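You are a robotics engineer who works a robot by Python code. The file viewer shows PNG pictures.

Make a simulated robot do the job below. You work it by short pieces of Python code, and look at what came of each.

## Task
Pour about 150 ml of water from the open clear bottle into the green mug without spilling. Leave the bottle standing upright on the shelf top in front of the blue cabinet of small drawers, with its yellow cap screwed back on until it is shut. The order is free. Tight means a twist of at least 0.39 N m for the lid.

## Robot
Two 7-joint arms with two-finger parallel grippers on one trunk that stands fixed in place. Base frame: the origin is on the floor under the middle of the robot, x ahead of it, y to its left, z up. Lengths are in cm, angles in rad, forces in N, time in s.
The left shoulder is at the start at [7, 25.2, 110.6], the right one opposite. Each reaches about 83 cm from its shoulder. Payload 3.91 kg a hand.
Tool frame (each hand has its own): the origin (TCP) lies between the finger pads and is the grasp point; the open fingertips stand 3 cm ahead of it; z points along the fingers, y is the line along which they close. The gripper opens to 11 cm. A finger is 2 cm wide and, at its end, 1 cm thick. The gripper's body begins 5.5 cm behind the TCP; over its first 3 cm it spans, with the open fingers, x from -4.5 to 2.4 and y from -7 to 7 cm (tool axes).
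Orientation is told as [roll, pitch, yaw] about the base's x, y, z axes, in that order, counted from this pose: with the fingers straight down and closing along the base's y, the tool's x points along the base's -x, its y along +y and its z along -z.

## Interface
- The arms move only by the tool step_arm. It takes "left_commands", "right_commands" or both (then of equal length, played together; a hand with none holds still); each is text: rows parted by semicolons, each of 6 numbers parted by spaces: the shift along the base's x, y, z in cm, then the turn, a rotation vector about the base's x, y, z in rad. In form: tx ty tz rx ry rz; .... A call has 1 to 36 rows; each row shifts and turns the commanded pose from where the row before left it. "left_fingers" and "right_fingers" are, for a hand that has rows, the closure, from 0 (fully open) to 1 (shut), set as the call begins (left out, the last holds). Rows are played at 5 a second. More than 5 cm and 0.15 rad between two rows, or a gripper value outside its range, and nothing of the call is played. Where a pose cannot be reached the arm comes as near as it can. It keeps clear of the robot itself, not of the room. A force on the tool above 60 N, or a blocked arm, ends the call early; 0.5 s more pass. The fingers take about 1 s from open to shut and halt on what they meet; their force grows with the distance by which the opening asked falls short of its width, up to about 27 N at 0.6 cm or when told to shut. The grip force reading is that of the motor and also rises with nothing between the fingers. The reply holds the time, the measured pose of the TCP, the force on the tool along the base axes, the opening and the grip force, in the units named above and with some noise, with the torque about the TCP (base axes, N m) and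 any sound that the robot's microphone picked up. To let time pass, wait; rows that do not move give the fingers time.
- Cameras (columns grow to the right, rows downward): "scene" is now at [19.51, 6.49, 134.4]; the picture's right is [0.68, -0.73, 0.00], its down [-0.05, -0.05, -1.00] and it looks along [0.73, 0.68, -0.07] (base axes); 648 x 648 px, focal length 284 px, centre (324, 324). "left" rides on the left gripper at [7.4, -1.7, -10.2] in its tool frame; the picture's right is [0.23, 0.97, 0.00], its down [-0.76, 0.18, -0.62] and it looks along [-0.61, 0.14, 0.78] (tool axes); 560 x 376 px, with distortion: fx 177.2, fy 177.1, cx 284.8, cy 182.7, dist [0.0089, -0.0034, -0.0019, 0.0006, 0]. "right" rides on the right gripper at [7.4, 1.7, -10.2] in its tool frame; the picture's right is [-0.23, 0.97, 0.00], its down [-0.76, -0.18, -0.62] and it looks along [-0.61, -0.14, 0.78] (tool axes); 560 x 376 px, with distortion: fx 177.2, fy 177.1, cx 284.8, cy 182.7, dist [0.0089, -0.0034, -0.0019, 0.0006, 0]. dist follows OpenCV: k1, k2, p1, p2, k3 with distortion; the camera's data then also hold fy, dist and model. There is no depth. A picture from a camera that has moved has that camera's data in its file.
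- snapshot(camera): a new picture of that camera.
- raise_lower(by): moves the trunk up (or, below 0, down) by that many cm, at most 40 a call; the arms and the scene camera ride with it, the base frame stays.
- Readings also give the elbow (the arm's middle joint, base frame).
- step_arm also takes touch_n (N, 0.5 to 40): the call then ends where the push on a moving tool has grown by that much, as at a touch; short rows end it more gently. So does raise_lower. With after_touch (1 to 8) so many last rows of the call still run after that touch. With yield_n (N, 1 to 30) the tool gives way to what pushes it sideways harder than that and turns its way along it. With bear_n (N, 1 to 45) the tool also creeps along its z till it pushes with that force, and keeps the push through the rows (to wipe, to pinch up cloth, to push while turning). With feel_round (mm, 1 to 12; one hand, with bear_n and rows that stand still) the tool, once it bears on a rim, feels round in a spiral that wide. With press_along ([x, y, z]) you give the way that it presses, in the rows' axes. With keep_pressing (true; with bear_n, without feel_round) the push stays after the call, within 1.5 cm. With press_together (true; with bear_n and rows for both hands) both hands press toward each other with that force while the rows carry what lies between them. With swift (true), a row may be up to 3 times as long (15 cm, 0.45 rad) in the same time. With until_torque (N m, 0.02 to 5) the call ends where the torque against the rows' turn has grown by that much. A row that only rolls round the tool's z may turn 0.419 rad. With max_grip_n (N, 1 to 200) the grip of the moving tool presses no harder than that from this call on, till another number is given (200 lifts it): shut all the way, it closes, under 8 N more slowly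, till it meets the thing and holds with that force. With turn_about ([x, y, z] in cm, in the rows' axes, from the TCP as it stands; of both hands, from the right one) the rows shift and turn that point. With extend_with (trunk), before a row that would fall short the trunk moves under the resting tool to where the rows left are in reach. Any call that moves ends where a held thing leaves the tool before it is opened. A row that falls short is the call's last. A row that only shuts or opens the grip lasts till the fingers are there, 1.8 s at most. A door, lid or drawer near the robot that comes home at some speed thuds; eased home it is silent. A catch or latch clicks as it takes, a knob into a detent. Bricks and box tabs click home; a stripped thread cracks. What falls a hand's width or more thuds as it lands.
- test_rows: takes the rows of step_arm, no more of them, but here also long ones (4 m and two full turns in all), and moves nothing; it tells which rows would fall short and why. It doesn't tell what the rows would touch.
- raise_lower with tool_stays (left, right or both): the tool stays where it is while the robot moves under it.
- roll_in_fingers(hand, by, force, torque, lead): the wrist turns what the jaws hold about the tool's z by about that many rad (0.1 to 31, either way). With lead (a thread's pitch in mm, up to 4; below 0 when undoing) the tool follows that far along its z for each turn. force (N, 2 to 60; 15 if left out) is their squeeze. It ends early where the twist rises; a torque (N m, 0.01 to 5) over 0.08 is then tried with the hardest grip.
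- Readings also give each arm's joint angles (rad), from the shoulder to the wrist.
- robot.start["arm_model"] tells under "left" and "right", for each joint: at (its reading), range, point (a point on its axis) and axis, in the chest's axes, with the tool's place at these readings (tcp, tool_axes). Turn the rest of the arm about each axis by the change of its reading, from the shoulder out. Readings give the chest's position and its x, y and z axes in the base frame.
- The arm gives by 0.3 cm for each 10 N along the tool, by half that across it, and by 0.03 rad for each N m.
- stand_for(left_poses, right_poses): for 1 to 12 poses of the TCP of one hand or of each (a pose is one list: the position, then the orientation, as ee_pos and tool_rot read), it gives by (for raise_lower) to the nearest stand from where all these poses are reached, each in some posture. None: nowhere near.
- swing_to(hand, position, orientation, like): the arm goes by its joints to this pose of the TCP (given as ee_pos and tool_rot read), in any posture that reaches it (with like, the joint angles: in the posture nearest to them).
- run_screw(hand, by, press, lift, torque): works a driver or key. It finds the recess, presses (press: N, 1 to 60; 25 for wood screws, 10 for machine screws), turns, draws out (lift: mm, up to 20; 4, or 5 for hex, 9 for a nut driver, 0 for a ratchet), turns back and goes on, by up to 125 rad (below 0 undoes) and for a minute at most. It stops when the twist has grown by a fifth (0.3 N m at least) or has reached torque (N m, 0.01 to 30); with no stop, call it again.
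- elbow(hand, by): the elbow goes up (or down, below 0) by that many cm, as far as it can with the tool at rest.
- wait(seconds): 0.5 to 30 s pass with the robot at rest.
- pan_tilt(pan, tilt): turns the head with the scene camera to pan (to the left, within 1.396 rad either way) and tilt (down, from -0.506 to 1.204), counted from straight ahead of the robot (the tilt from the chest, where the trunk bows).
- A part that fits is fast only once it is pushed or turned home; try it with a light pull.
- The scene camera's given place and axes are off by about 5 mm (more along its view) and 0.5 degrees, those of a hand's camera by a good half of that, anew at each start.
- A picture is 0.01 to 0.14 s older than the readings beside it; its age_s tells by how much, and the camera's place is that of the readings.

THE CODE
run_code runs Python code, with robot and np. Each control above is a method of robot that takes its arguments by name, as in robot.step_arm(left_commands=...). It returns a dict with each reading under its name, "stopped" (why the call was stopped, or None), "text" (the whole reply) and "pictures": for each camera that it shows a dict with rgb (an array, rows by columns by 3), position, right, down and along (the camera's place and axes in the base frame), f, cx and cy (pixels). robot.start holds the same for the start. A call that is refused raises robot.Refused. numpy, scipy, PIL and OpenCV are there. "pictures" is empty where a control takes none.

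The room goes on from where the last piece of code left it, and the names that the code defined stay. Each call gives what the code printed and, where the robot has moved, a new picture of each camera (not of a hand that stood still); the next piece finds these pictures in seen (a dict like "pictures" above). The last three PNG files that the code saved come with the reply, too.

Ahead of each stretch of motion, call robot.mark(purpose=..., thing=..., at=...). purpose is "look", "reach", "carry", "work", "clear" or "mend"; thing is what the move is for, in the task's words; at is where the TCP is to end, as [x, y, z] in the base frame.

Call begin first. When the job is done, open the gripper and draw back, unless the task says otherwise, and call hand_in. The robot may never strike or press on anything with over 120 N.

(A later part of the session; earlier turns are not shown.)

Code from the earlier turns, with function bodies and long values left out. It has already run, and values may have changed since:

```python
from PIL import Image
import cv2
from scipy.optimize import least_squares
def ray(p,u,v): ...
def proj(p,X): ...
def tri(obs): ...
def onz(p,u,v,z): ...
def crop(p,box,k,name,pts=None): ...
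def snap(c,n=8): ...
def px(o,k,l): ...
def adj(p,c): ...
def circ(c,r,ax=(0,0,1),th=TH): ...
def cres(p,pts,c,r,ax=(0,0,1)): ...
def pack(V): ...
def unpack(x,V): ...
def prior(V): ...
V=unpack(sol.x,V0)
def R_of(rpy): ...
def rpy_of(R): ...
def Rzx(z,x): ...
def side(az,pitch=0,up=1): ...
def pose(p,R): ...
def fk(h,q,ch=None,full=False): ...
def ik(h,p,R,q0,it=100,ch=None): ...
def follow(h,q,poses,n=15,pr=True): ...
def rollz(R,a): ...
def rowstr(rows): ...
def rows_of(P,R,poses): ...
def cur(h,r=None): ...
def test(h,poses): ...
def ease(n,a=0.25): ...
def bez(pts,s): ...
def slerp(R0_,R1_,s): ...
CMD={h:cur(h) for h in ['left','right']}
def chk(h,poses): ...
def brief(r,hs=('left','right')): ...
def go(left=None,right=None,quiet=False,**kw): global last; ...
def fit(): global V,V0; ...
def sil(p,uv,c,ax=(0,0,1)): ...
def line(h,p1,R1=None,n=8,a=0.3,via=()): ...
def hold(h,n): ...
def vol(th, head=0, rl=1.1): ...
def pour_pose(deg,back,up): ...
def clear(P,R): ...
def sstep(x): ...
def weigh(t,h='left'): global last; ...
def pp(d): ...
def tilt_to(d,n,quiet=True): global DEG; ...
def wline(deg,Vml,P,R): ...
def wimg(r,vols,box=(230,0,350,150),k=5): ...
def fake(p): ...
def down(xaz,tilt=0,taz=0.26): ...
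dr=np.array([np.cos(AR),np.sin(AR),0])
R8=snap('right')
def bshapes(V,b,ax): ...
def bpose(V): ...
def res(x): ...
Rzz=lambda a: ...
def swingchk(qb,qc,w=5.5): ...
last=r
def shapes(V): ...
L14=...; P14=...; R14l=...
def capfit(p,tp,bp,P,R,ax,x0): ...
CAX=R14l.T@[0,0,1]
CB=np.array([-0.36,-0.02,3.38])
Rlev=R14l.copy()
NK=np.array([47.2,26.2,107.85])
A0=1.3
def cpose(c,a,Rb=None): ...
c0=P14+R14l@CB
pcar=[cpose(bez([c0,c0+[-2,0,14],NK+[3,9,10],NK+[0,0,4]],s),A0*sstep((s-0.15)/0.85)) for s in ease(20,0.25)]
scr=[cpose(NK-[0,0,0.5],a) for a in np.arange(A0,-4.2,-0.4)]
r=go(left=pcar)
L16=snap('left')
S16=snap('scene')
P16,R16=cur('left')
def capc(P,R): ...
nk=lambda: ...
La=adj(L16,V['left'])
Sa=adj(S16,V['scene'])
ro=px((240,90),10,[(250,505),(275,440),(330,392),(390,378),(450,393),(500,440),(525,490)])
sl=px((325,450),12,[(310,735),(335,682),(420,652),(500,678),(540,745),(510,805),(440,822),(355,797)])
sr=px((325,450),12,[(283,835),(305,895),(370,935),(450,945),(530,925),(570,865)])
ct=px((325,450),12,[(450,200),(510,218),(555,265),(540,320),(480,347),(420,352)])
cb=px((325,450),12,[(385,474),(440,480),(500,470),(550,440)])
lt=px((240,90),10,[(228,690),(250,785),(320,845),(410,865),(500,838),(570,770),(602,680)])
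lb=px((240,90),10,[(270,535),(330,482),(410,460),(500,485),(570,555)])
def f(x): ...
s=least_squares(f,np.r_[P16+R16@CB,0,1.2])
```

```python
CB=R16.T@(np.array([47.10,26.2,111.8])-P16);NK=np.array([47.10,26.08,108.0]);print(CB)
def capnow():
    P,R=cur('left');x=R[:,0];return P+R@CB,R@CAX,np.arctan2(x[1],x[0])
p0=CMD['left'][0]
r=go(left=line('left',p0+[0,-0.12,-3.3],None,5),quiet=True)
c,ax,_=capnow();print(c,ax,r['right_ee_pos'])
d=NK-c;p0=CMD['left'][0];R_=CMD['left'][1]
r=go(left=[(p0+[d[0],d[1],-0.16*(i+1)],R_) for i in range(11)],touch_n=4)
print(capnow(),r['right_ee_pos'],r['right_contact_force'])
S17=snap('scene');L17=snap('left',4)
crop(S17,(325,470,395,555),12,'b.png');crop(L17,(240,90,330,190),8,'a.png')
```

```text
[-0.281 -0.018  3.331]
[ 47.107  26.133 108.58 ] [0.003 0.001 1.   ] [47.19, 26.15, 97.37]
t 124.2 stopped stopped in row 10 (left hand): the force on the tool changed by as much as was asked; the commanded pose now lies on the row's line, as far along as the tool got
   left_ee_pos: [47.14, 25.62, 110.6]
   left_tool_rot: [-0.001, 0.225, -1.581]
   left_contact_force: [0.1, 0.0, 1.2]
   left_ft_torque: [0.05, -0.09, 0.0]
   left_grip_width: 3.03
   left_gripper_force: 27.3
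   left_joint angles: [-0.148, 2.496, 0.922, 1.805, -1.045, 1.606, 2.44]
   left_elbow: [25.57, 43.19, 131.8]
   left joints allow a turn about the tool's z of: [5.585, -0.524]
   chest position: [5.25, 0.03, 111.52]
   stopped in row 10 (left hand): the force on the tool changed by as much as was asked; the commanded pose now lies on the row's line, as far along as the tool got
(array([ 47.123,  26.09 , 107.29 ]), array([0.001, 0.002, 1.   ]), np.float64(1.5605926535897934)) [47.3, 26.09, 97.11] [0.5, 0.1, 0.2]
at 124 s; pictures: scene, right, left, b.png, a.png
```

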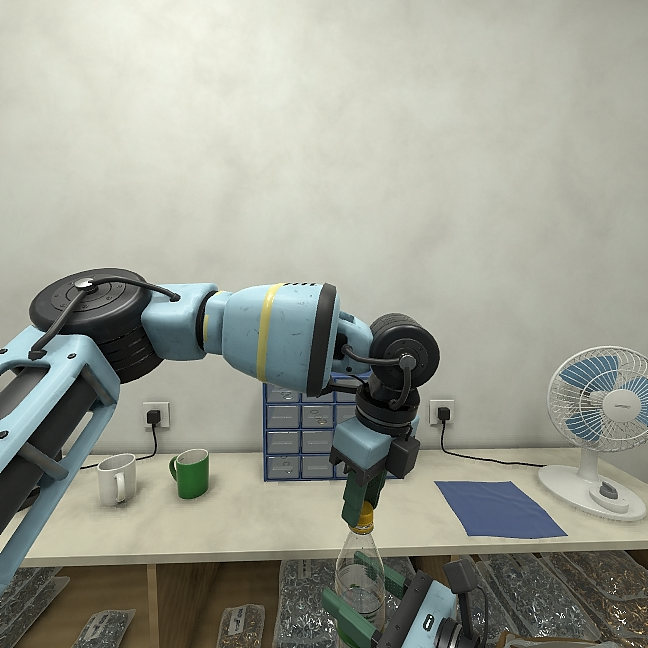

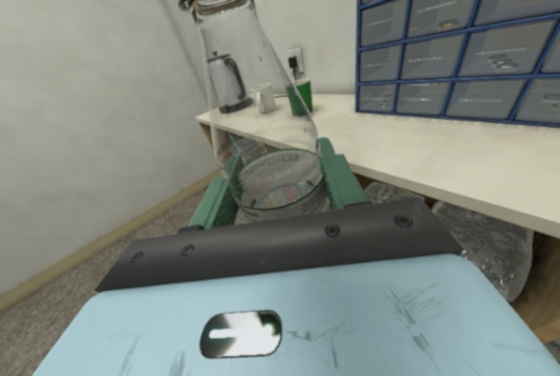

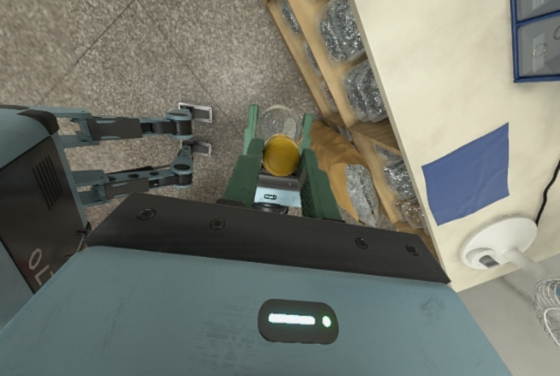

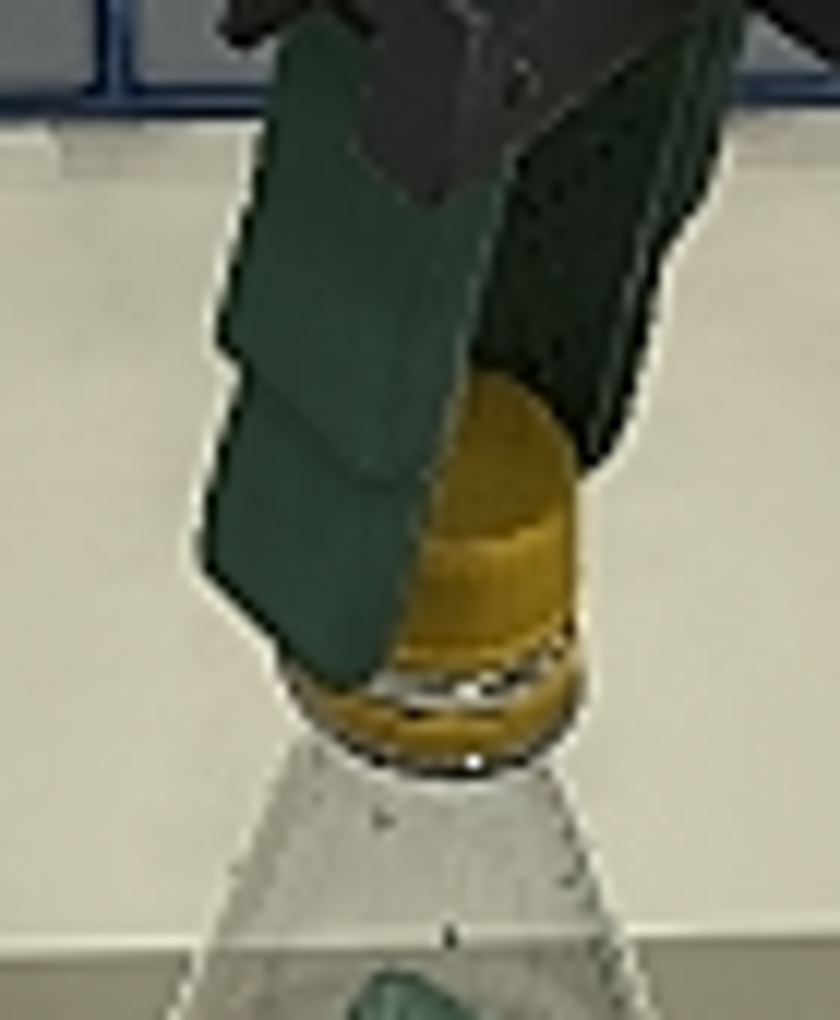

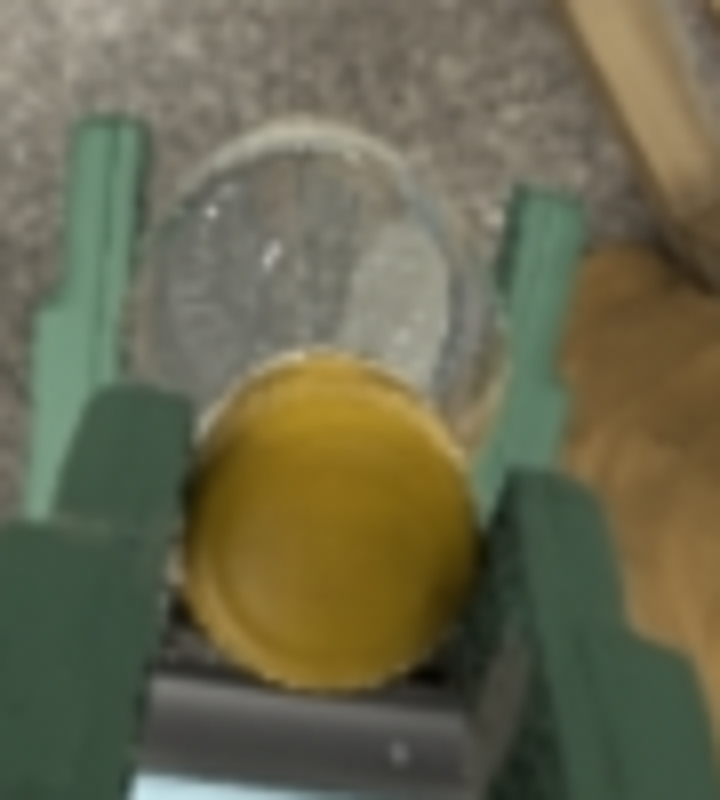

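```python
def screw(ang,n,bear=5,tq=0.3,shift=(0,0,0)):
    global last
    P,R=cur('left');rows=[np.r_[np.array(shift)/n,0,0,-ang/n] for i in range(n)]
    kw=dict(left_commands=rowstr(rows),turn_about=[float(v) for v in R@CB],until_torque=tq)
    if bear: kw.update(bear_n=bear,press_along=[0,0,-1])
    r=robot.step_arm(**kw);last=r;CMD['left']=cur('left');brief(r)
    c,ax,az=capnow();print('cap',c,ax,round(az,3),'rel',c-np.array(r['right_ee_pos']));return r
print('rel',capnow()[0]-np.array(last['right_ee_pos']))
robot.mark(purpose='work',thing='yellow cap',at=[float(v) for v in cpose([47.15,26.07,107.0],A0-5.3)[0]])
r=screw(2.9,20,shift=(0.04,-0.02,0))
S18=snap('scene');L18=snap('left',4)
crop(S18,(325,470,395,555),12,'b.png');crop(L18,(240,90,330,190),8,'a.png')
```

```text
rel [-0.177 -0.    10.18 ]
t 128.7 stopped None
   left_ee_pos: [47.06, 26.49, 110.43]
   left_tool_rot: [-0.001, 0.227, 1.804]
   left_contact_force: [0.4, 0.2, 4.6]
   left_ft_torque: [0.02, -0.14, 0.07]
   left_grip_width: 3.03
   left_gripper_force: 27.1
   left_joint angles: [-0.323, 2.173, 1.182, 1.847, -1.014, 1.491, -0.511]
   left_elbow: [23.56, 51.13, 123.87]
   right_ee_pos: [47.22, 26.17, 97.1]
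   right_tool_rot: [-0.204, 1.567, -1.729]
   right_contact_force: [0.1, -0.1, -1.6]
   right_ft_torque: [-0.01, -0.11, -0.06]
   right_grip_width: 6.01
   right_gripper_force: 17.2
   right_joint angles: [1.436, -0.079, -1.121, 1.337, 1.909, -0.513, 2.091]
   right_elbow: [33.99, -19.87, 91.63]
   left joints allow a turn about the tool's z of: [2.618, -3.84]
   chest position: [5.26, 0.03, 111.52]
cap [ 47.191  26.032 107.121] [-0.001 -0.     1.   ] -1.338 rel [-0.029 -0.138 10.021]
at 129 s; pictures: scene, right, left, b.png, a.png
```

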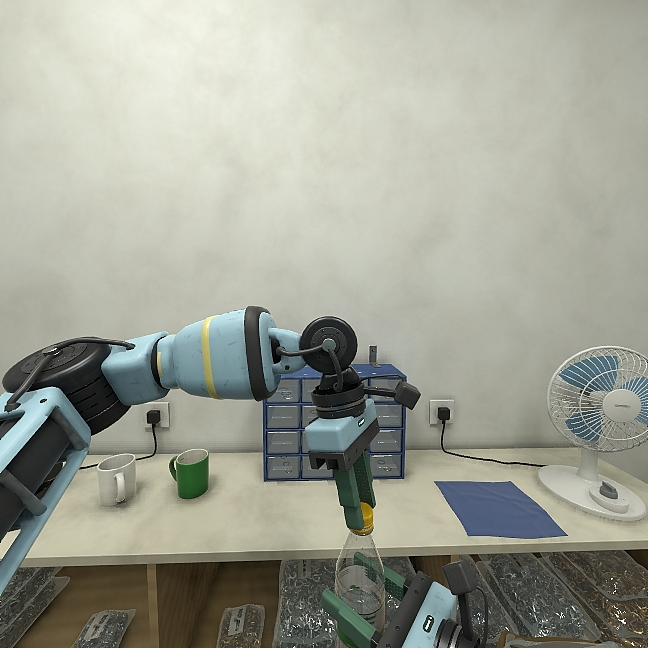

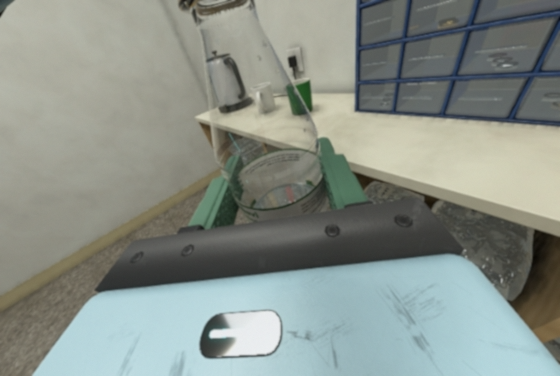

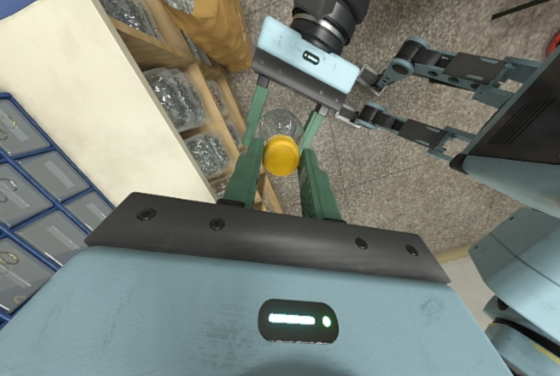

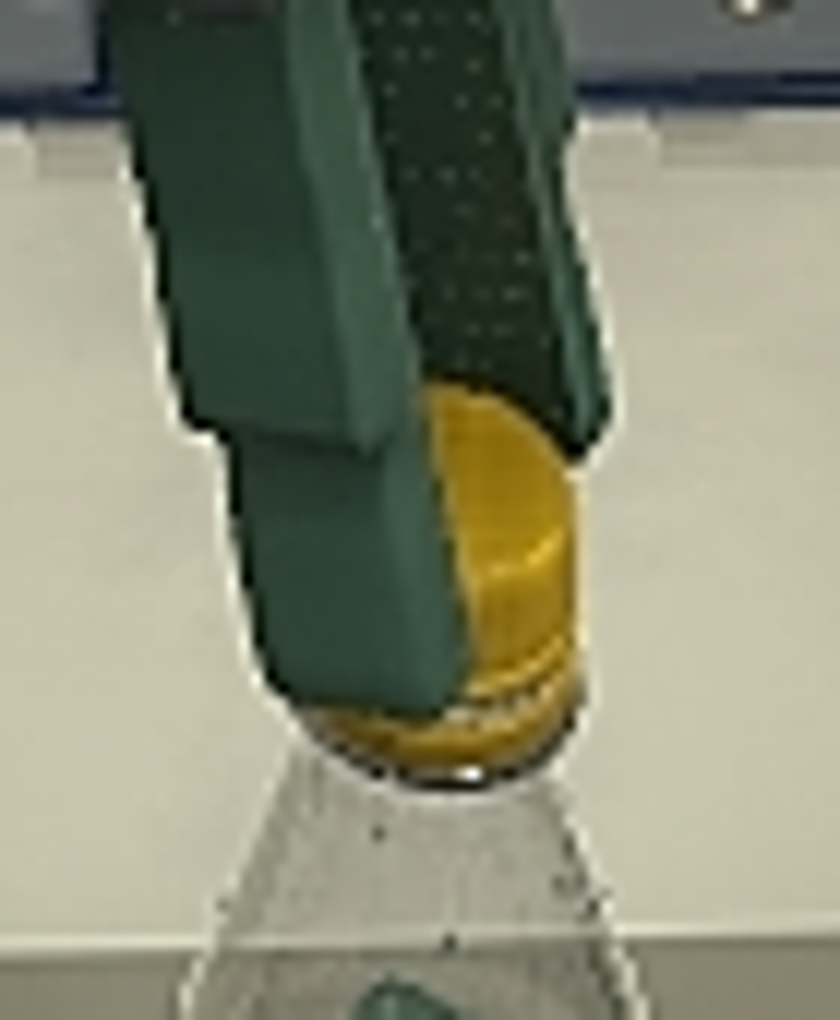

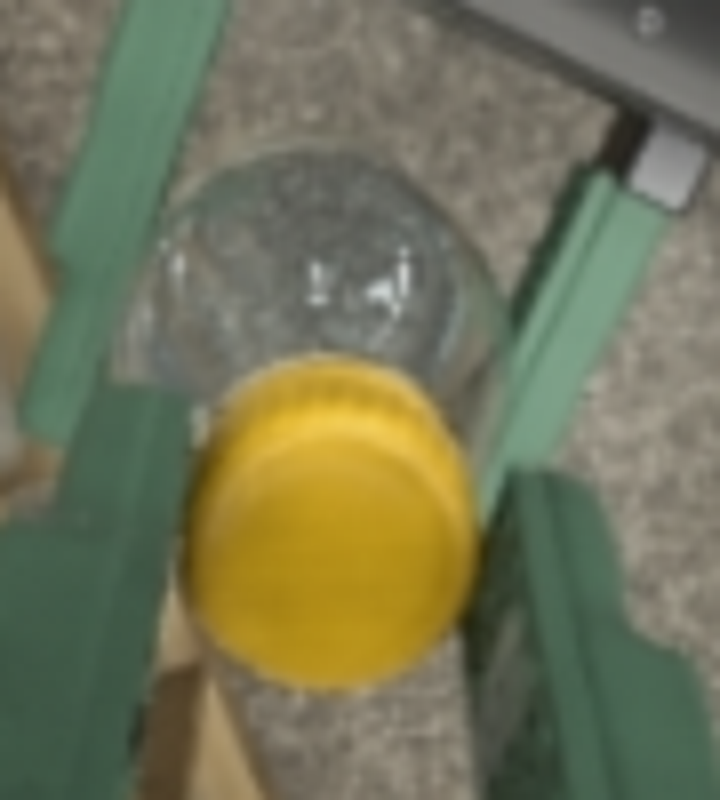

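```python
r=screw(2.25,16,bear=4,tq=0.25)
S19=snap('scene');L19=snap('left',4)
crop(S19,(325,470,395,555),12,'b.png');crop(L19,(240,90,330,190),8,'a.png')
```

```text
t 131.6 stopped stopped in row 13 (left hand): the torque grew by the amount asked; the commanded pose is now the measured one
   left_ee_pos: [47.62, 26.34, 110.23]
   left_tool_rot: [-0.006, 0.224, 0.255]
   left_contact_force: [0.5, 0.1, 0.9]
   left_ft_torque: [-0.06, 0.05, -0.42]
   left_grip_width: 3.09
   left_gripper_force: 26.9
   left_joint angles: [-0.466, 2.34, 1.276, 1.63, -0.958, 1.796, -2.058]
   left_elbow: [28.09, 47.02, 123.83]
   right_ee_pos: [47.21, 26.17, 97.23]
   right_tool_rot: [0.173, 1.568, -1.346]
   right_contact_force: [0.9, 0.7, -0.1]
   right_ft_torque: [-0.03, -0.02, 0.44]
   right_grip_width: 5.98
   right_gripper_force: 17.2
   right_joint angles: [1.436, -0.082, -1.117, 1.333, 1.911, -0.517, 2.086]
   right_elbow: [33.97, -19.67, 91.4]
   left joints allow a turn about the tool's z of: [1.047, -5.236]
   chest position: [5.23, 0.07, 111.52]
   stopped in row 13 (left hand): the torque grew by the amount asked; the commanded pose is now the measured one
cap [ 47.178  26.185 106.92 ] [-0.004  0.005  1.   ] -2.887 rel [-0.032  0.015  9.69 ]
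at 132 s; pictures: scene, right, left, b.png, a.png
```

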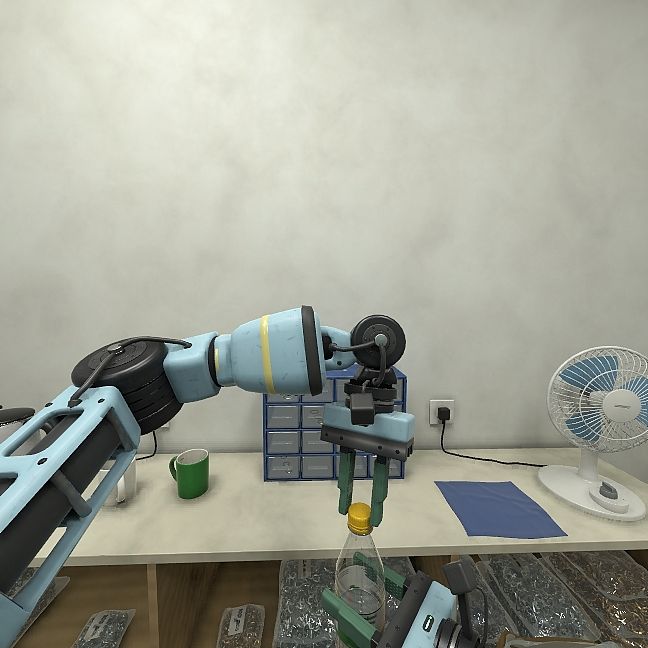

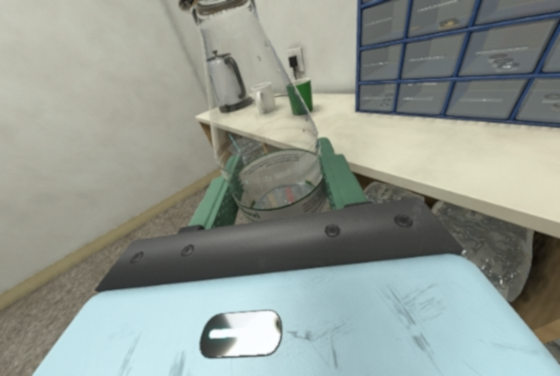

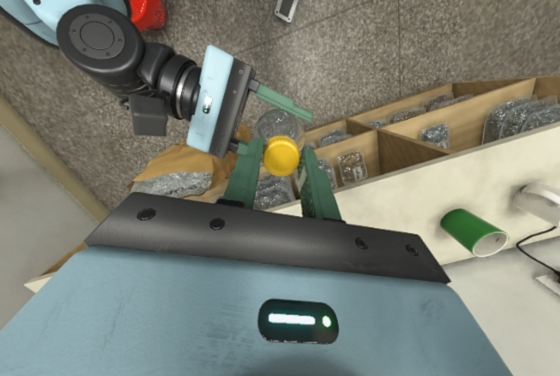

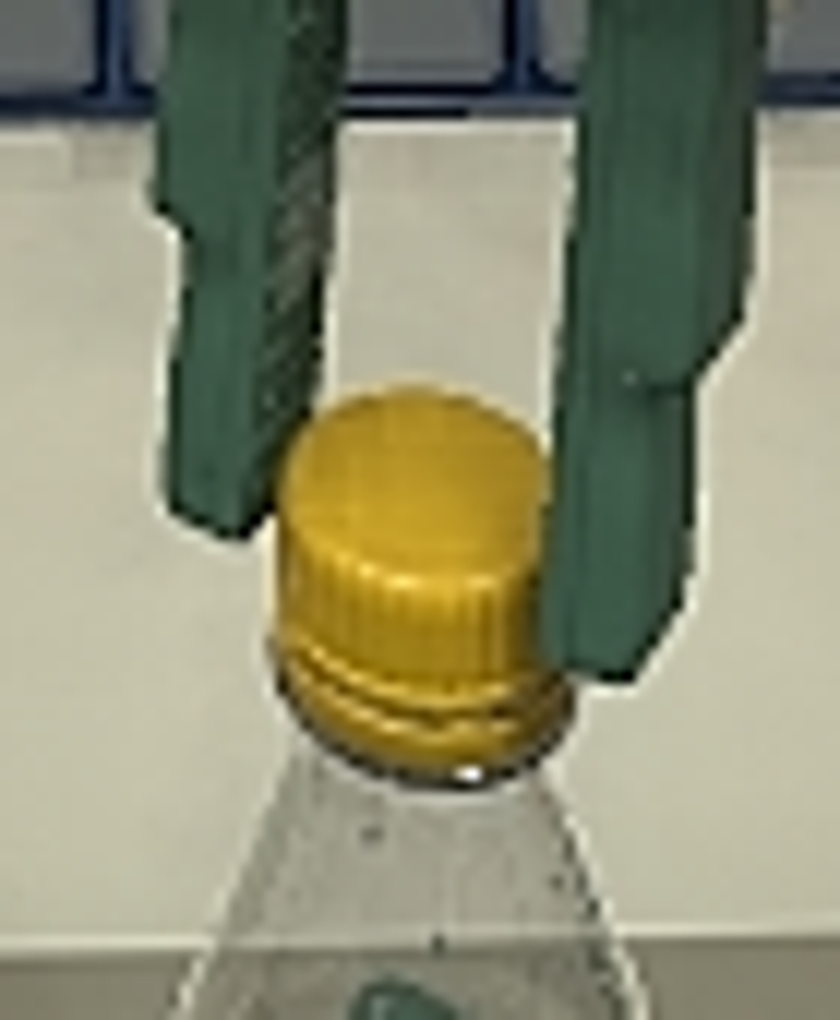

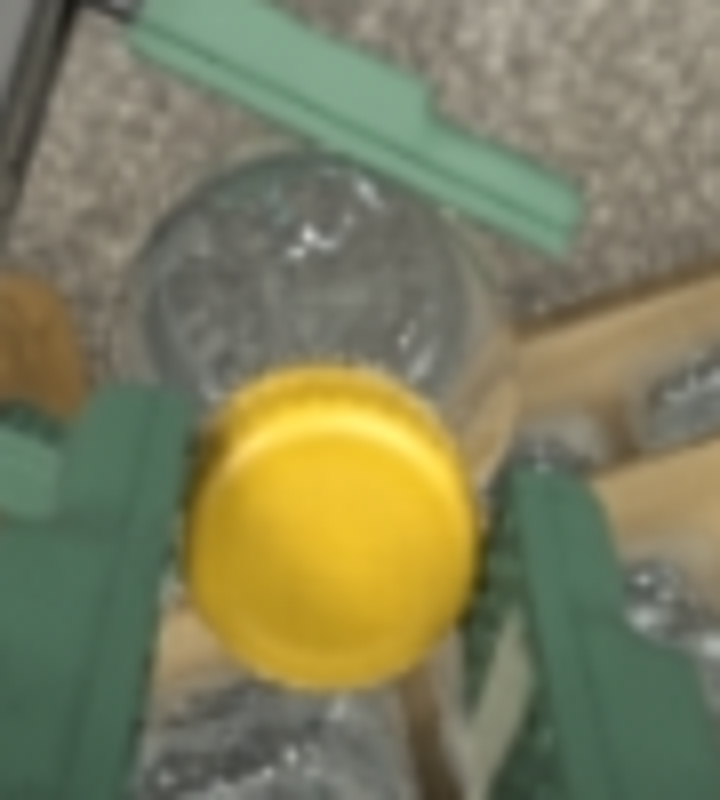

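```python
def snug(ang,n):
    global last
    P,R=cur('left')
    r=robot.step_arm(left_commands=rowstr([[0,0,0,0,0,-ang/n]]*n),turn_about=[float(v) for v in R@CB]);last=r;CMD['left']=cur('left')
    c,ax,az=capnow();print(r['time'],r['stopped'],'az',round(az,3),'L',r['left_ft_torque'],r['left_contact_force'],r['left_grip_width'],'R',r['right_ft_torque'],r['right_grip_width'],'rel',c-np.array(r['right_ee_pos']),[l for l in r['text'].split('\n') if not l.startswith(('left','right','time','trunk','chest','head'))])
    return (r['left_ft_torque'][2]-r['right_ft_torque'][2])/2
t=snug(0.10,3)
for i in range(3):
    if t>0.56: break
    t=snug(0.05,2)
S20=snap('scene');L20=snap('left',4);R20=snap('right',4)
crop(S20,(325,470,395,555),12,'b.png');crop(L20,(240,90,330,190),8,'a.png')
```

```text
132.6 None az -2.956 L [0.02, -0.02, 0.53] [0.6, 0.3, -0.9] 3.04 R [0.06, -0.06, -0.57] 5.98 rel [-0.026 -0.176  9.719] []
133.3 None az -3.01 L [-0.01, 0.04, 0.62] [-0.4, -0.7, -1.1] 3.04 R [0.02, -0.05, -0.64] 5.98 rel [-0.025 -0.169  9.709] []
at 133 s; pictures: scene, right, left, b.png, a.png
```

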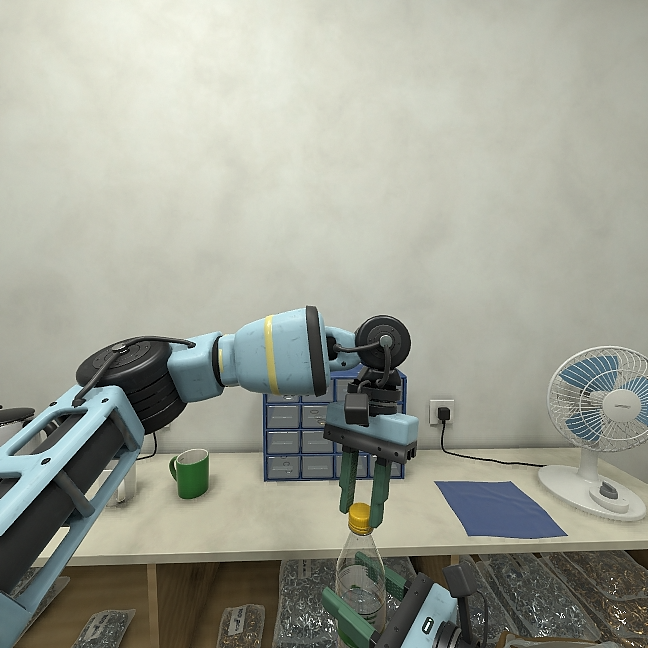

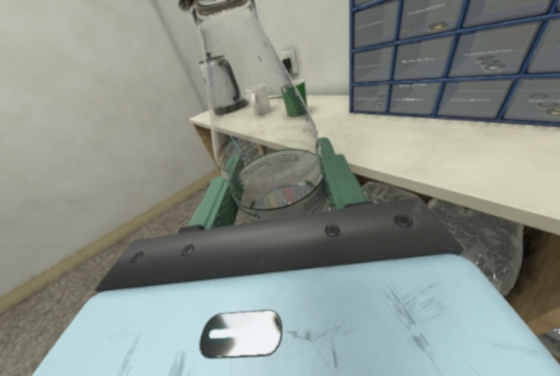

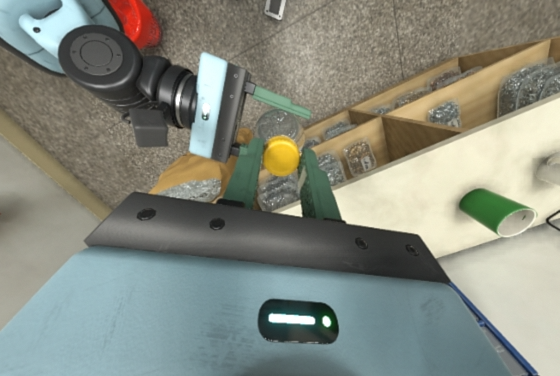

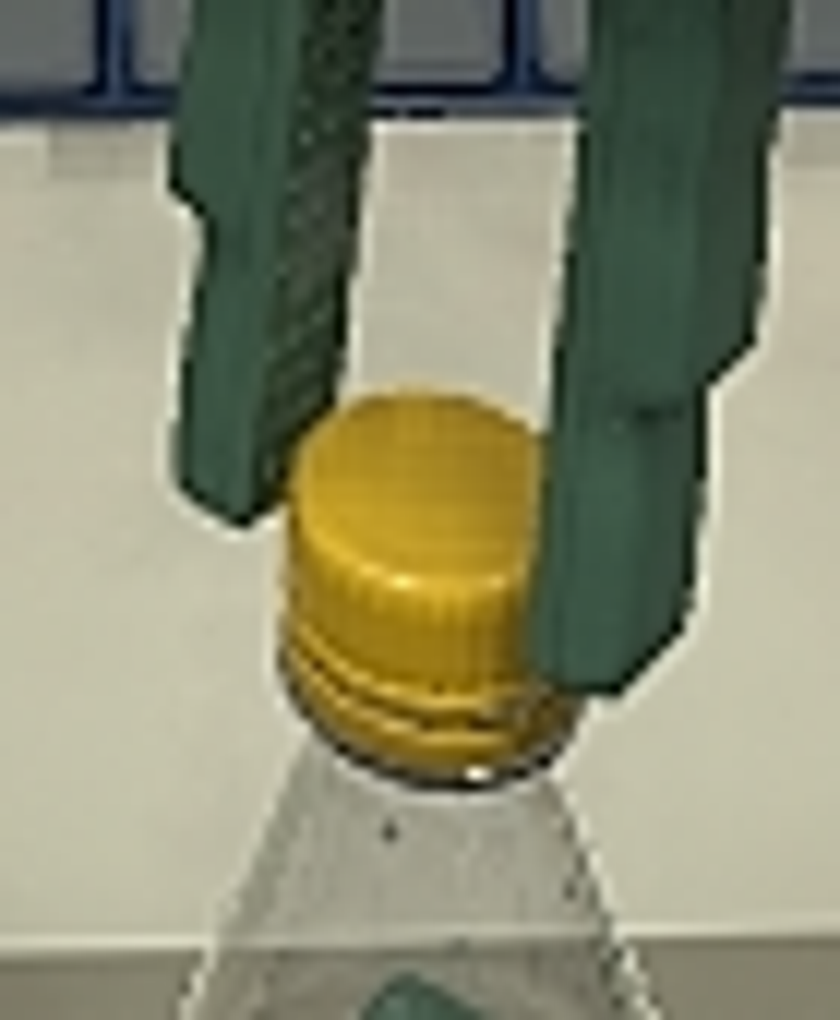

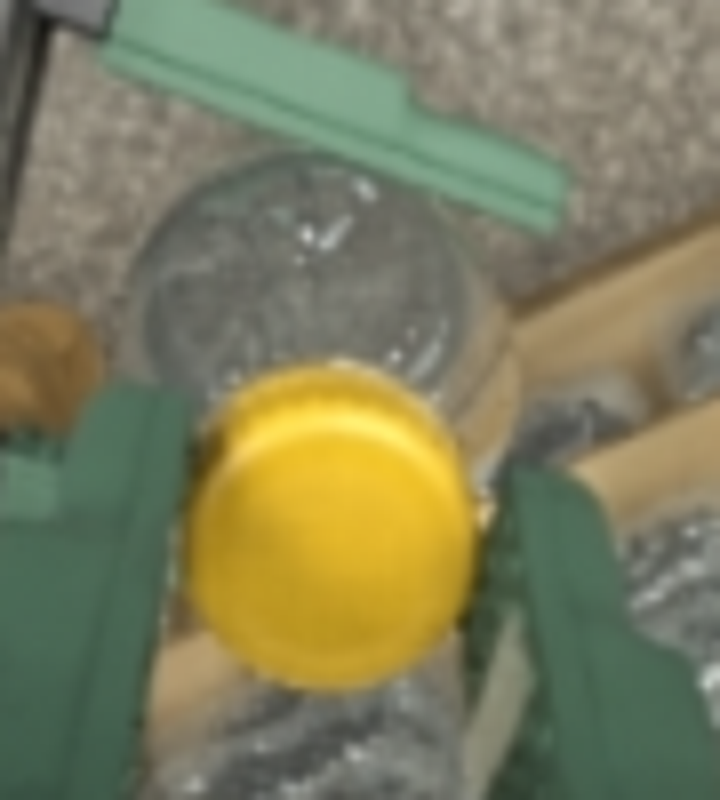

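```python
Sa=adj(S20,V['scene'])
sr=px((325,470),12,[(290,655),(325,698),(380,728),(445,738),(510,730)])
tp=px((325,470),12,[(297,480),(320,545),(400,582),(470,585),(520,570),(345,412),(420,393),(490,405),(540,440)])
hl=px((325,470),12,[(292,622),(340,672),(400,695),(450,701),(510,692)])
c=capnow()[0]
def f(x): return np.r_[cres(Sa,sr,[x[0],x[1],x[2]],1.53),cres(Sa,tp,[x[0],x[1],x[3]],1.48),cres(Sa,hl,[x[0],x[1],x[4]],1.55),(x[:2]-c[:2])/0.2]
s=least_squares(f,[c[0],c[1],106.8,108.2,107.1]);print(s.x,s.fun)
crop(S20,(340,495,385,545),22,'a.png')
crop(L20,(450,175,550,250),10,'b.png');crop(R20,(170,0,270,50),10,'c.png')
```

```text
[ 47.16   26.024 106.67  108.21  107.097] [ 0.233  0.138 -0.013 -0.223  0.036 -0.613  0.15  -0.364 -0.579 -0.621 -0.824 -0.449 -0.137 -0.275  0.181  0.161 -0.095 -0.125  0.    -0.025  0.363]
at 133 s; pictures: a.png, b.png, c.png
```

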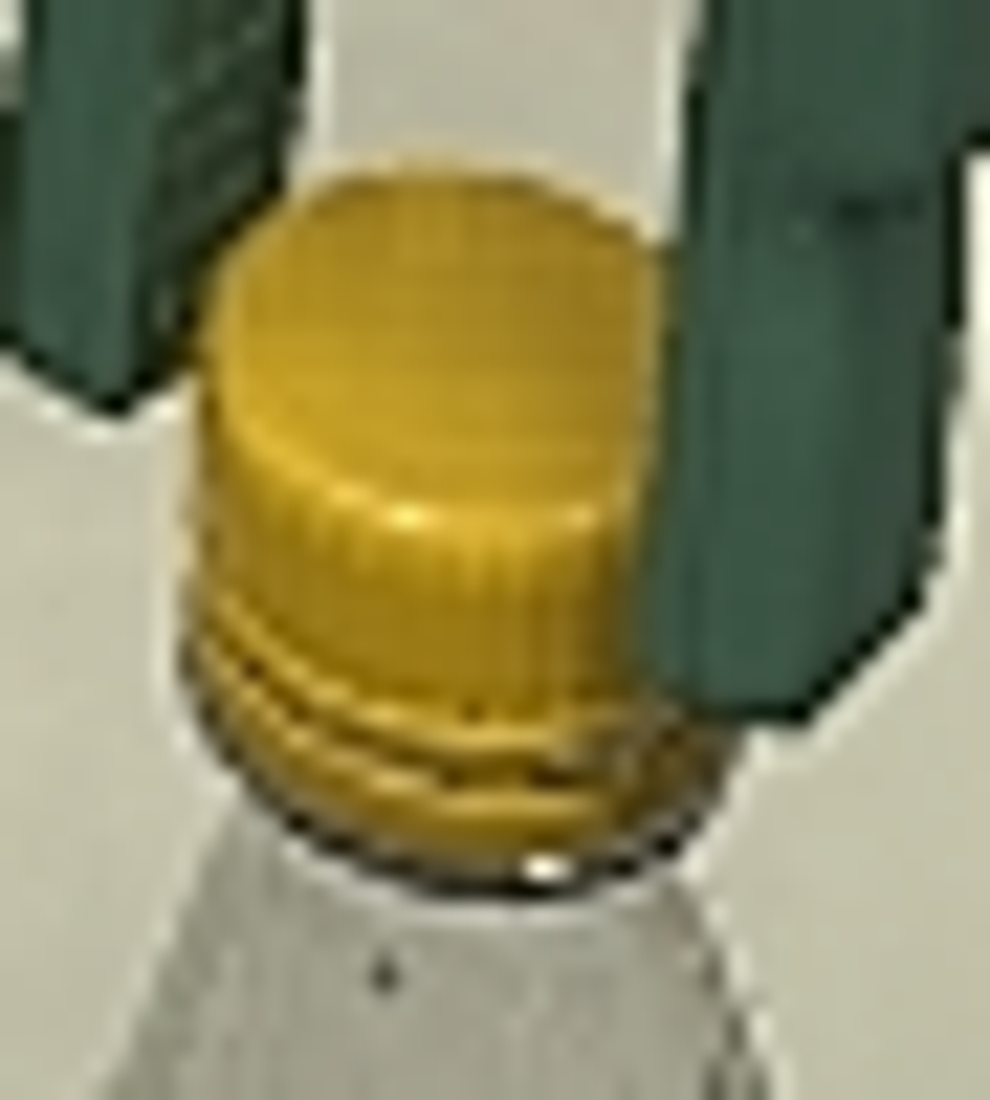

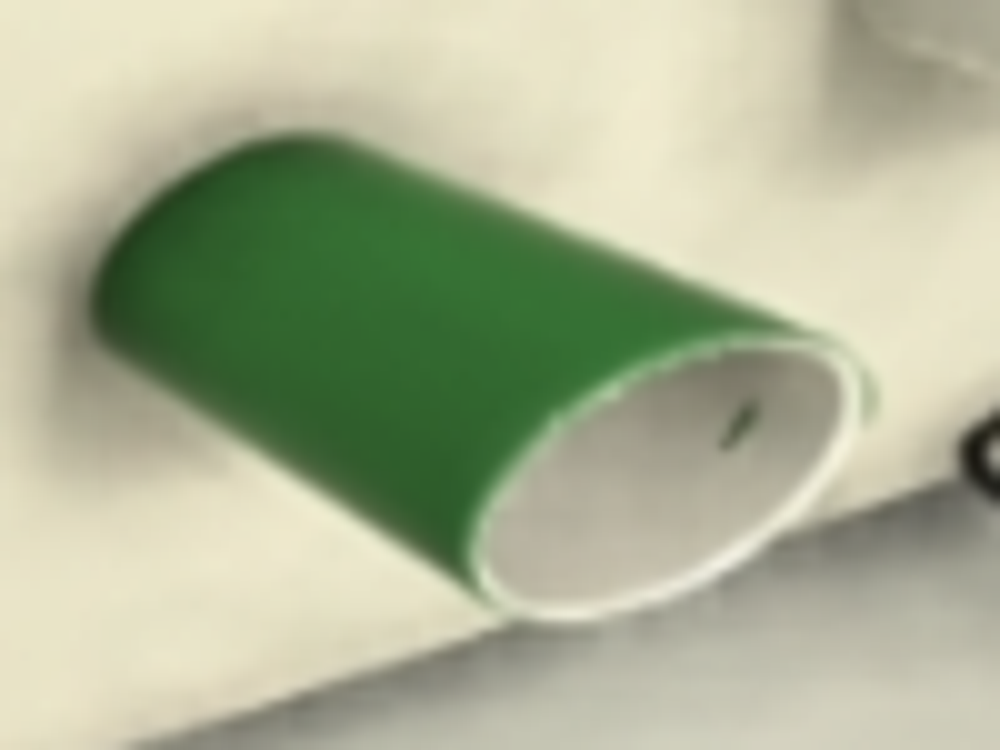

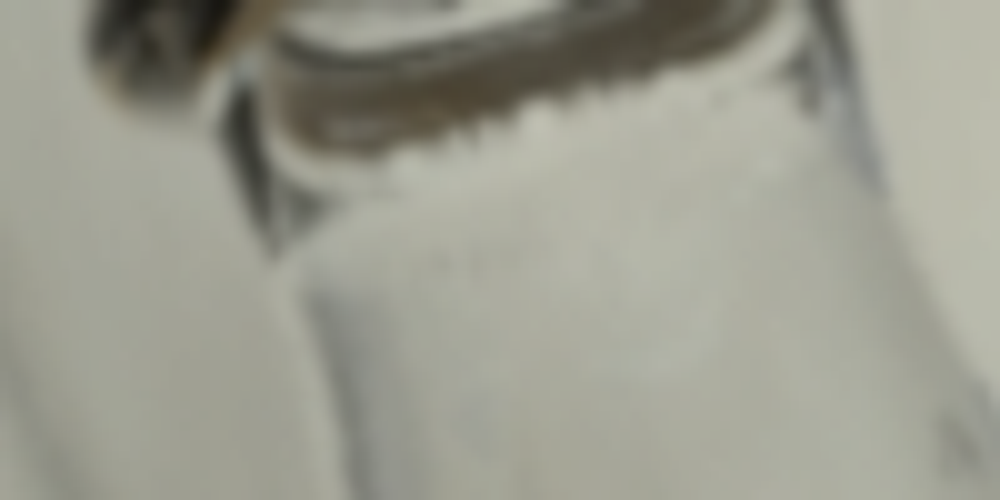

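```python
b,ax=bpose(V);Ra=adj(R8,V['right'])
for n,q in dict(lipL=(192,118),ringtopL=(228,445),ringbotL=(250,555),flangeL=(255,605),ringtopR=(822,290),ringbotR=(845,385),flangeR=(855,430),neckR=(700,0)).items(): print(n,sil(Ra,px((228,0),18,q),b,ax))
crop(R8,(228,0,288,50),18,'a.png',np.concatenate([proj(Ra,circ(b+ax*h,r_,ax))[::3] for h,r_ in [(21.22,1.25),(21.5,1.25),(20.2,1.55)]]))
def sh_(p,cx,cy,k=20):
    M=np.array([[k,0,-(cx-17)*k+k/2],[0,k,-(cy-36)*k+k/2]],float);return cv2.warpAffine(p['rgb'],M,(28*k,40*k),flags=cv2.INTER_CUBIC)
a=np.hstack([sh_(S16,364.3,531.5,14),sh_(S17,364.4,533.3,14),sh_(S18,363.8,534.3,14),sh_(S20,364.8,534.3,14)])
a[::56,::6]=(255,0,0)
Image.fromarray(a).save('b.png')
```

```text
lipL (np.float64(21.32), np.float64(1.34))
ringtopL (np.float64(20.22), np.float64(1.59))
ringbotL (np.float64(19.82), np.float64(1.64))
flangeL (np.float64(19.64), np.float64(1.68))
ringtopR (np.float64(20.13), np.float64(1.35))
ringbotR (np.float64(19.78), np.float64(1.38))
flangeR (np.float64(19.62), np.float64(1.38))
neckR (np.float64(21.2), np.float64(1.06))
at 133 s; pictures: a.png, b.png
```

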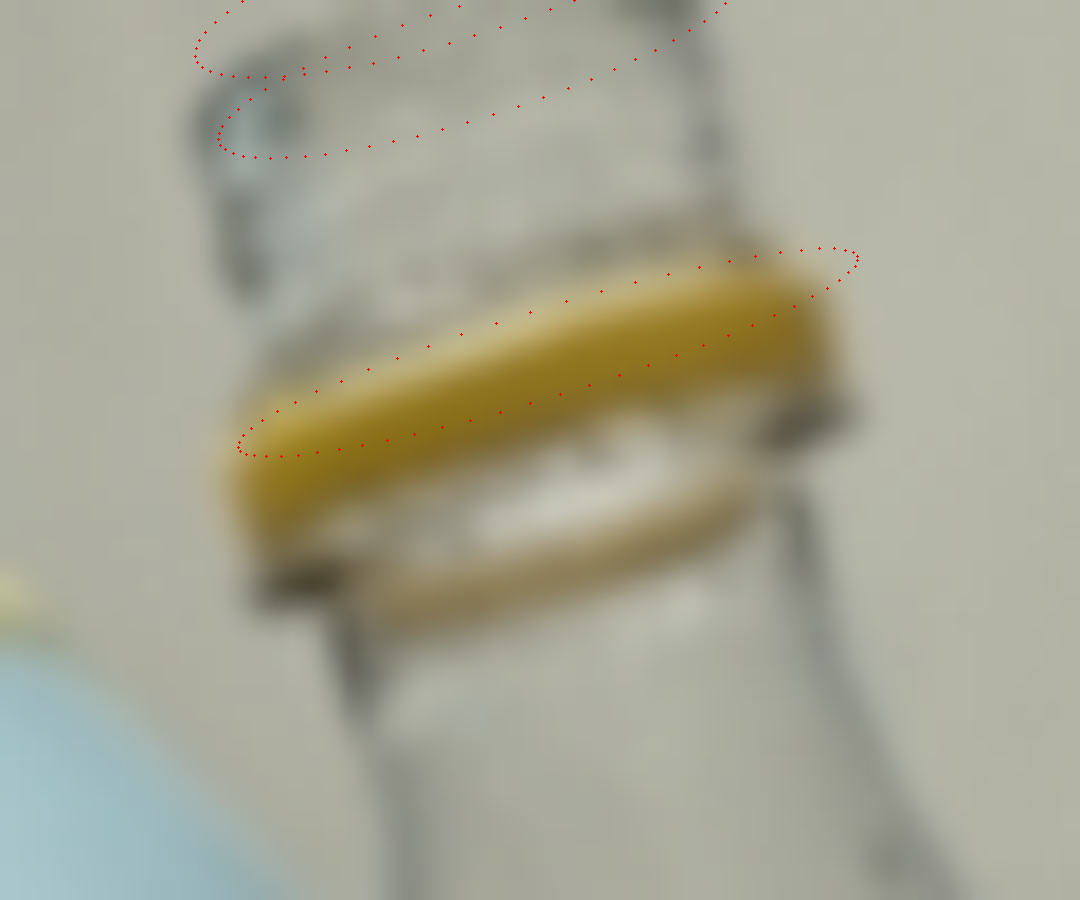

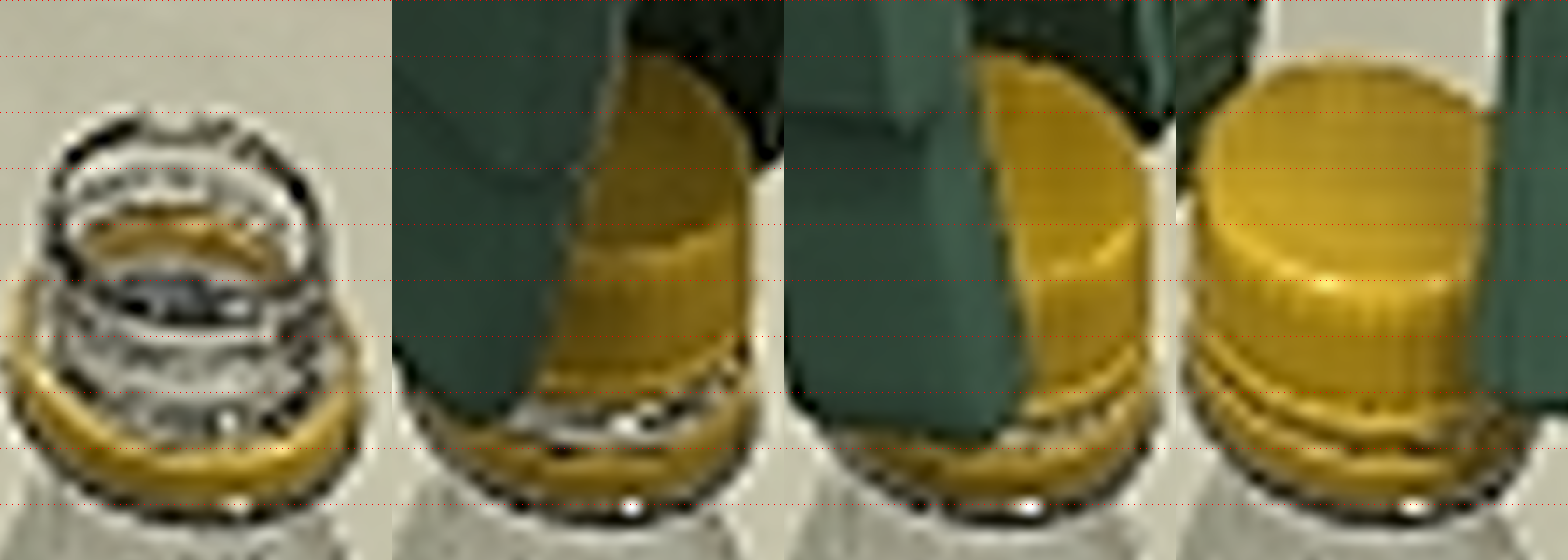

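```python
p0,R_=CMD['left']
robot.mark(purpose='work',thing='yellow cap',at=[float(v) for v in p0+[0,0,0.5]])
r=go(left=[(p0+[0,0,0.15*(i+1)],R_) for i in range(5)],touch_n=4);print(r['right_ee_pos'],r['right_contact_force'],r['right_ft_torque'],'rel',capnow()[0]-np.array(r['right_ee_pos']))
S21=snap('scene');crop(S21,(325,470,395,555),10,'b.png')
P21,R21=cur('left');c21,ax21,az21=capnow()
DEST=np.array([64,52.3,84.05]);HB=20.4
def bpose2(c,a):
    R=Rzz(a)@R21;return (np.array(c)-R@CB,R)
AT=2.9
ce=DEST+[0,0,HB+1.2]
pl_=[bpose2(bez([c21,c21+[1,10,2.5],ce+[-3,-4,3.5],ce],s),AT*np.clip((s-0.05)/0.95,0,1)) for s in ease(27,0.2)]
chk('left',pl_+[bpose2(ce-[0,0,1.6],AT)])
q=follow('left',last['left_joint angles'],pl_[2::3],n=3)
```

```text
t 134.6 stopped stopped in row 4 (left hand): the force on the tool changed by as much as was asked; the commanded pose now lies on the row's line, as far along as the tool got
   left_ee_pos: [47.63, 26.13, 110.31]
   left_tool_rot: [-0.003, 0.224, 0.123]
   left_contact_force: [-0.5, -0.5, -1.7]
   left_ft_torque: [0.02, 0.01, 0.43]
   left_grip_width: 3.04
   left_gripper_force: 27.1
   left_joint angles: [-0.471, 2.358, 1.281, 1.623, -0.972, 1.817, -2.182]
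   left_elbow: [28.63, 46.69, 123.94]
   left joints allow a turn about the tool's z of: [0.873, -5.411]
   chest position: [5.25, 0.03, 111.52]
   stopped in row 4 (left hand): the force on the tool changed by as much as was asked; the commanded pose now lies on the row's line, as far along as the tool got
[47.28, 26.16, 97.08] [-0.8, 0.0, 0.6] [-0.01, -0.04, -0.42] rel [-0.109 -0.115  9.919]
left 28 max 1.6 0.132 every row is in reach
[ 47.901  27.821 110.7  ] [-0.457  2.335  1.266  1.601 -0.977  1.837 -2.207] 0.0 elbow [ 28.  47. 124.]
[ 49.07   31.72  111.362] [-0.423  2.268  1.219  1.528 -0.972  1.827 -1.974] 0.0 elbow [ 27.  49. 124.]
[ 51.047  35.923 111.795] [-0.404  2.226  1.175  1.416 -0.986  1.806 -1.733] 0.0 elbow [ 26.  50. 123.]
[ 53.509  39.971 111.93 ] [-0.401  2.214  1.135  1.281 -1.009  1.767 -1.493] 0.0 elbow [ 25.  50. 123.]
[ 56.199  43.714 111.765] [-0.411  2.228  1.094  1.137 -1.033  1.709 -1.245] 0.0 elbow [ 26.  50. 123.]
[ 58.861  47.014 111.294] [-0.432  2.262  1.05   0.998 -1.051  1.639 -0.979] 0.0 elbow [ 27.  49. 123.]
[ 61.238  49.745 110.516] [-0.463  2.305  1.004  0.876 -1.069  1.566 -0.684] 0.0 elbow [ 28.  48. 123.]
[ 62.958  51.665 109.514] [-0.492  2.346  0.959  0.796 -1.089  1.503 -0.376] 0.0 elbow [ 29.  47. 123.]
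[ 63.534  52.327 108.961] [-0.502  2.362  0.936  0.775 -1.1    1.477 -0.221] 0.0 elbow [ 29.  47. 122.]
at 135 s; pictures: scene, right, b.png
```

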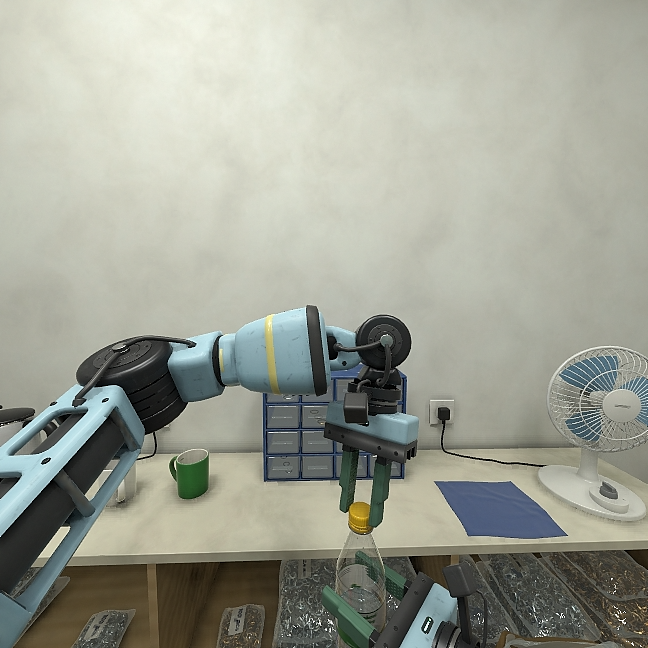

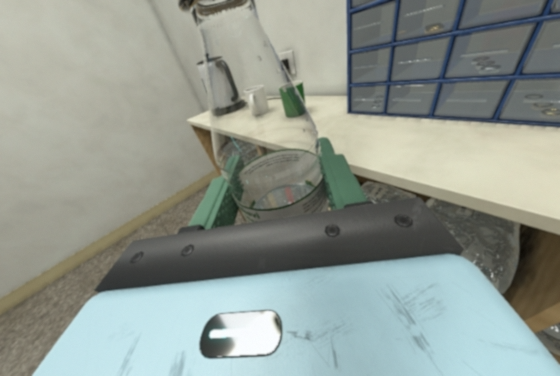

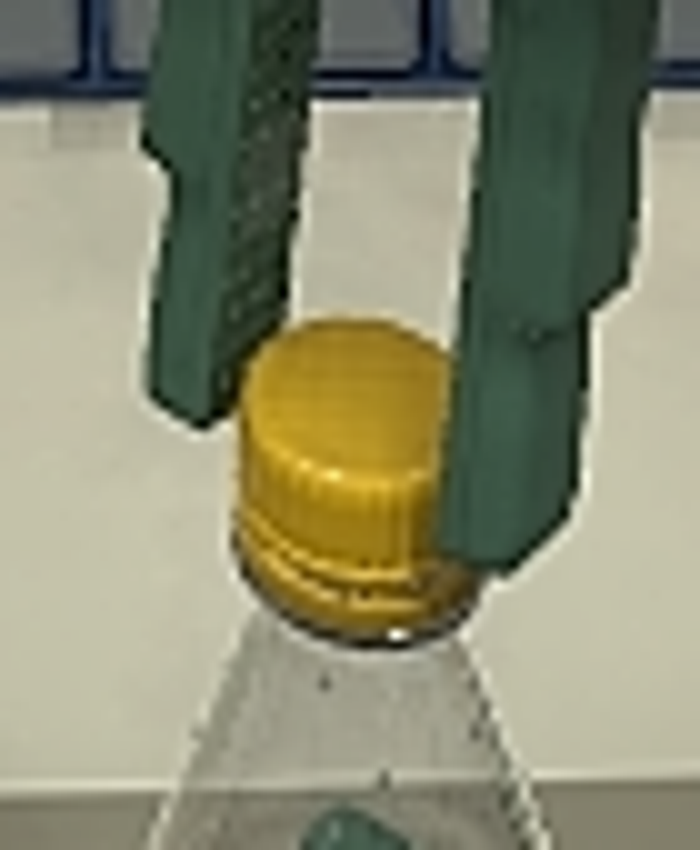

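```python
L21=snap('left',4)
def ycen(p):
    a=p['rgb'][125:190,255:310].astype(float);m=np.clip((a[...,0]-a[...,2]-70)/30,0,1);yy,xx=np.mgrid[:65,:55];return (xx*m).sum()/m.sum(),(yy*m).sum()/m.sum(),m.sum()
print(ycen(L20),ycen(L21))
assert abs(ycen(L20)[1]-ycen(L21)[1])<1.0
robot.mark(purpose='clear',thing='open clear bottle',at=[float(v) for v in CMD['right'][0]-11*dr])
r=go(right=hold('right',2)+line('right',CMD['right'][0]-11*dr,None,6),right_fingers=0.05)
print(r['left_contact_force'],r['left_ft_torque'],r['left_grip_width'])
R22=snap('right');S22=snap('scene');L22=snap('left',4);print(ycen(L22))
crop(R22,(215,0,335,215),6,'a.png');crop(R22,(228,0,288,50),18,'b.png');crop(S22,(325,470,395,648),6,'c.png')
```

```text
(np.float64(25.974044576863577), np.float64(30.790924196413222), np.float64(1163.5333333333333)) (np.float64(25.91195776255708), np.float64(30.741638127853886), np.float64(1168.0))
t 137.1 stopped None
   right_ee_pos: [47.64, 15.45, 97.17]
   right_tool_rot: [1.144, 1.567, -0.41]
   right_contact_force: [-0.4, -0.4, -0.5]
   right_ft_torque: [-0.02, 0.01, 0.02]
   right_grip_width: 10.5
   right_gripper_force: 0.1
   right_joint angles: [1.377, 0.215, -1.063, 1.634, 1.911, -0.541, 2.166]
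   right_elbow: [32.95, -29.97, 90.14]
   right joints allow a turn about the tool's z of: [1.396, -5.236]
   chest position: [5.25, 0.02, 111.52]
[-1.0, 0.2, -2.3] [0.01, -0.01, -0.01] 3.04
(np.float64(25.888587032628486), np.float64(30.45032908556225), np.float64(1190.1666666666665))
at 137 s; pictures: scene, right, a.png, b.png, c.png
```

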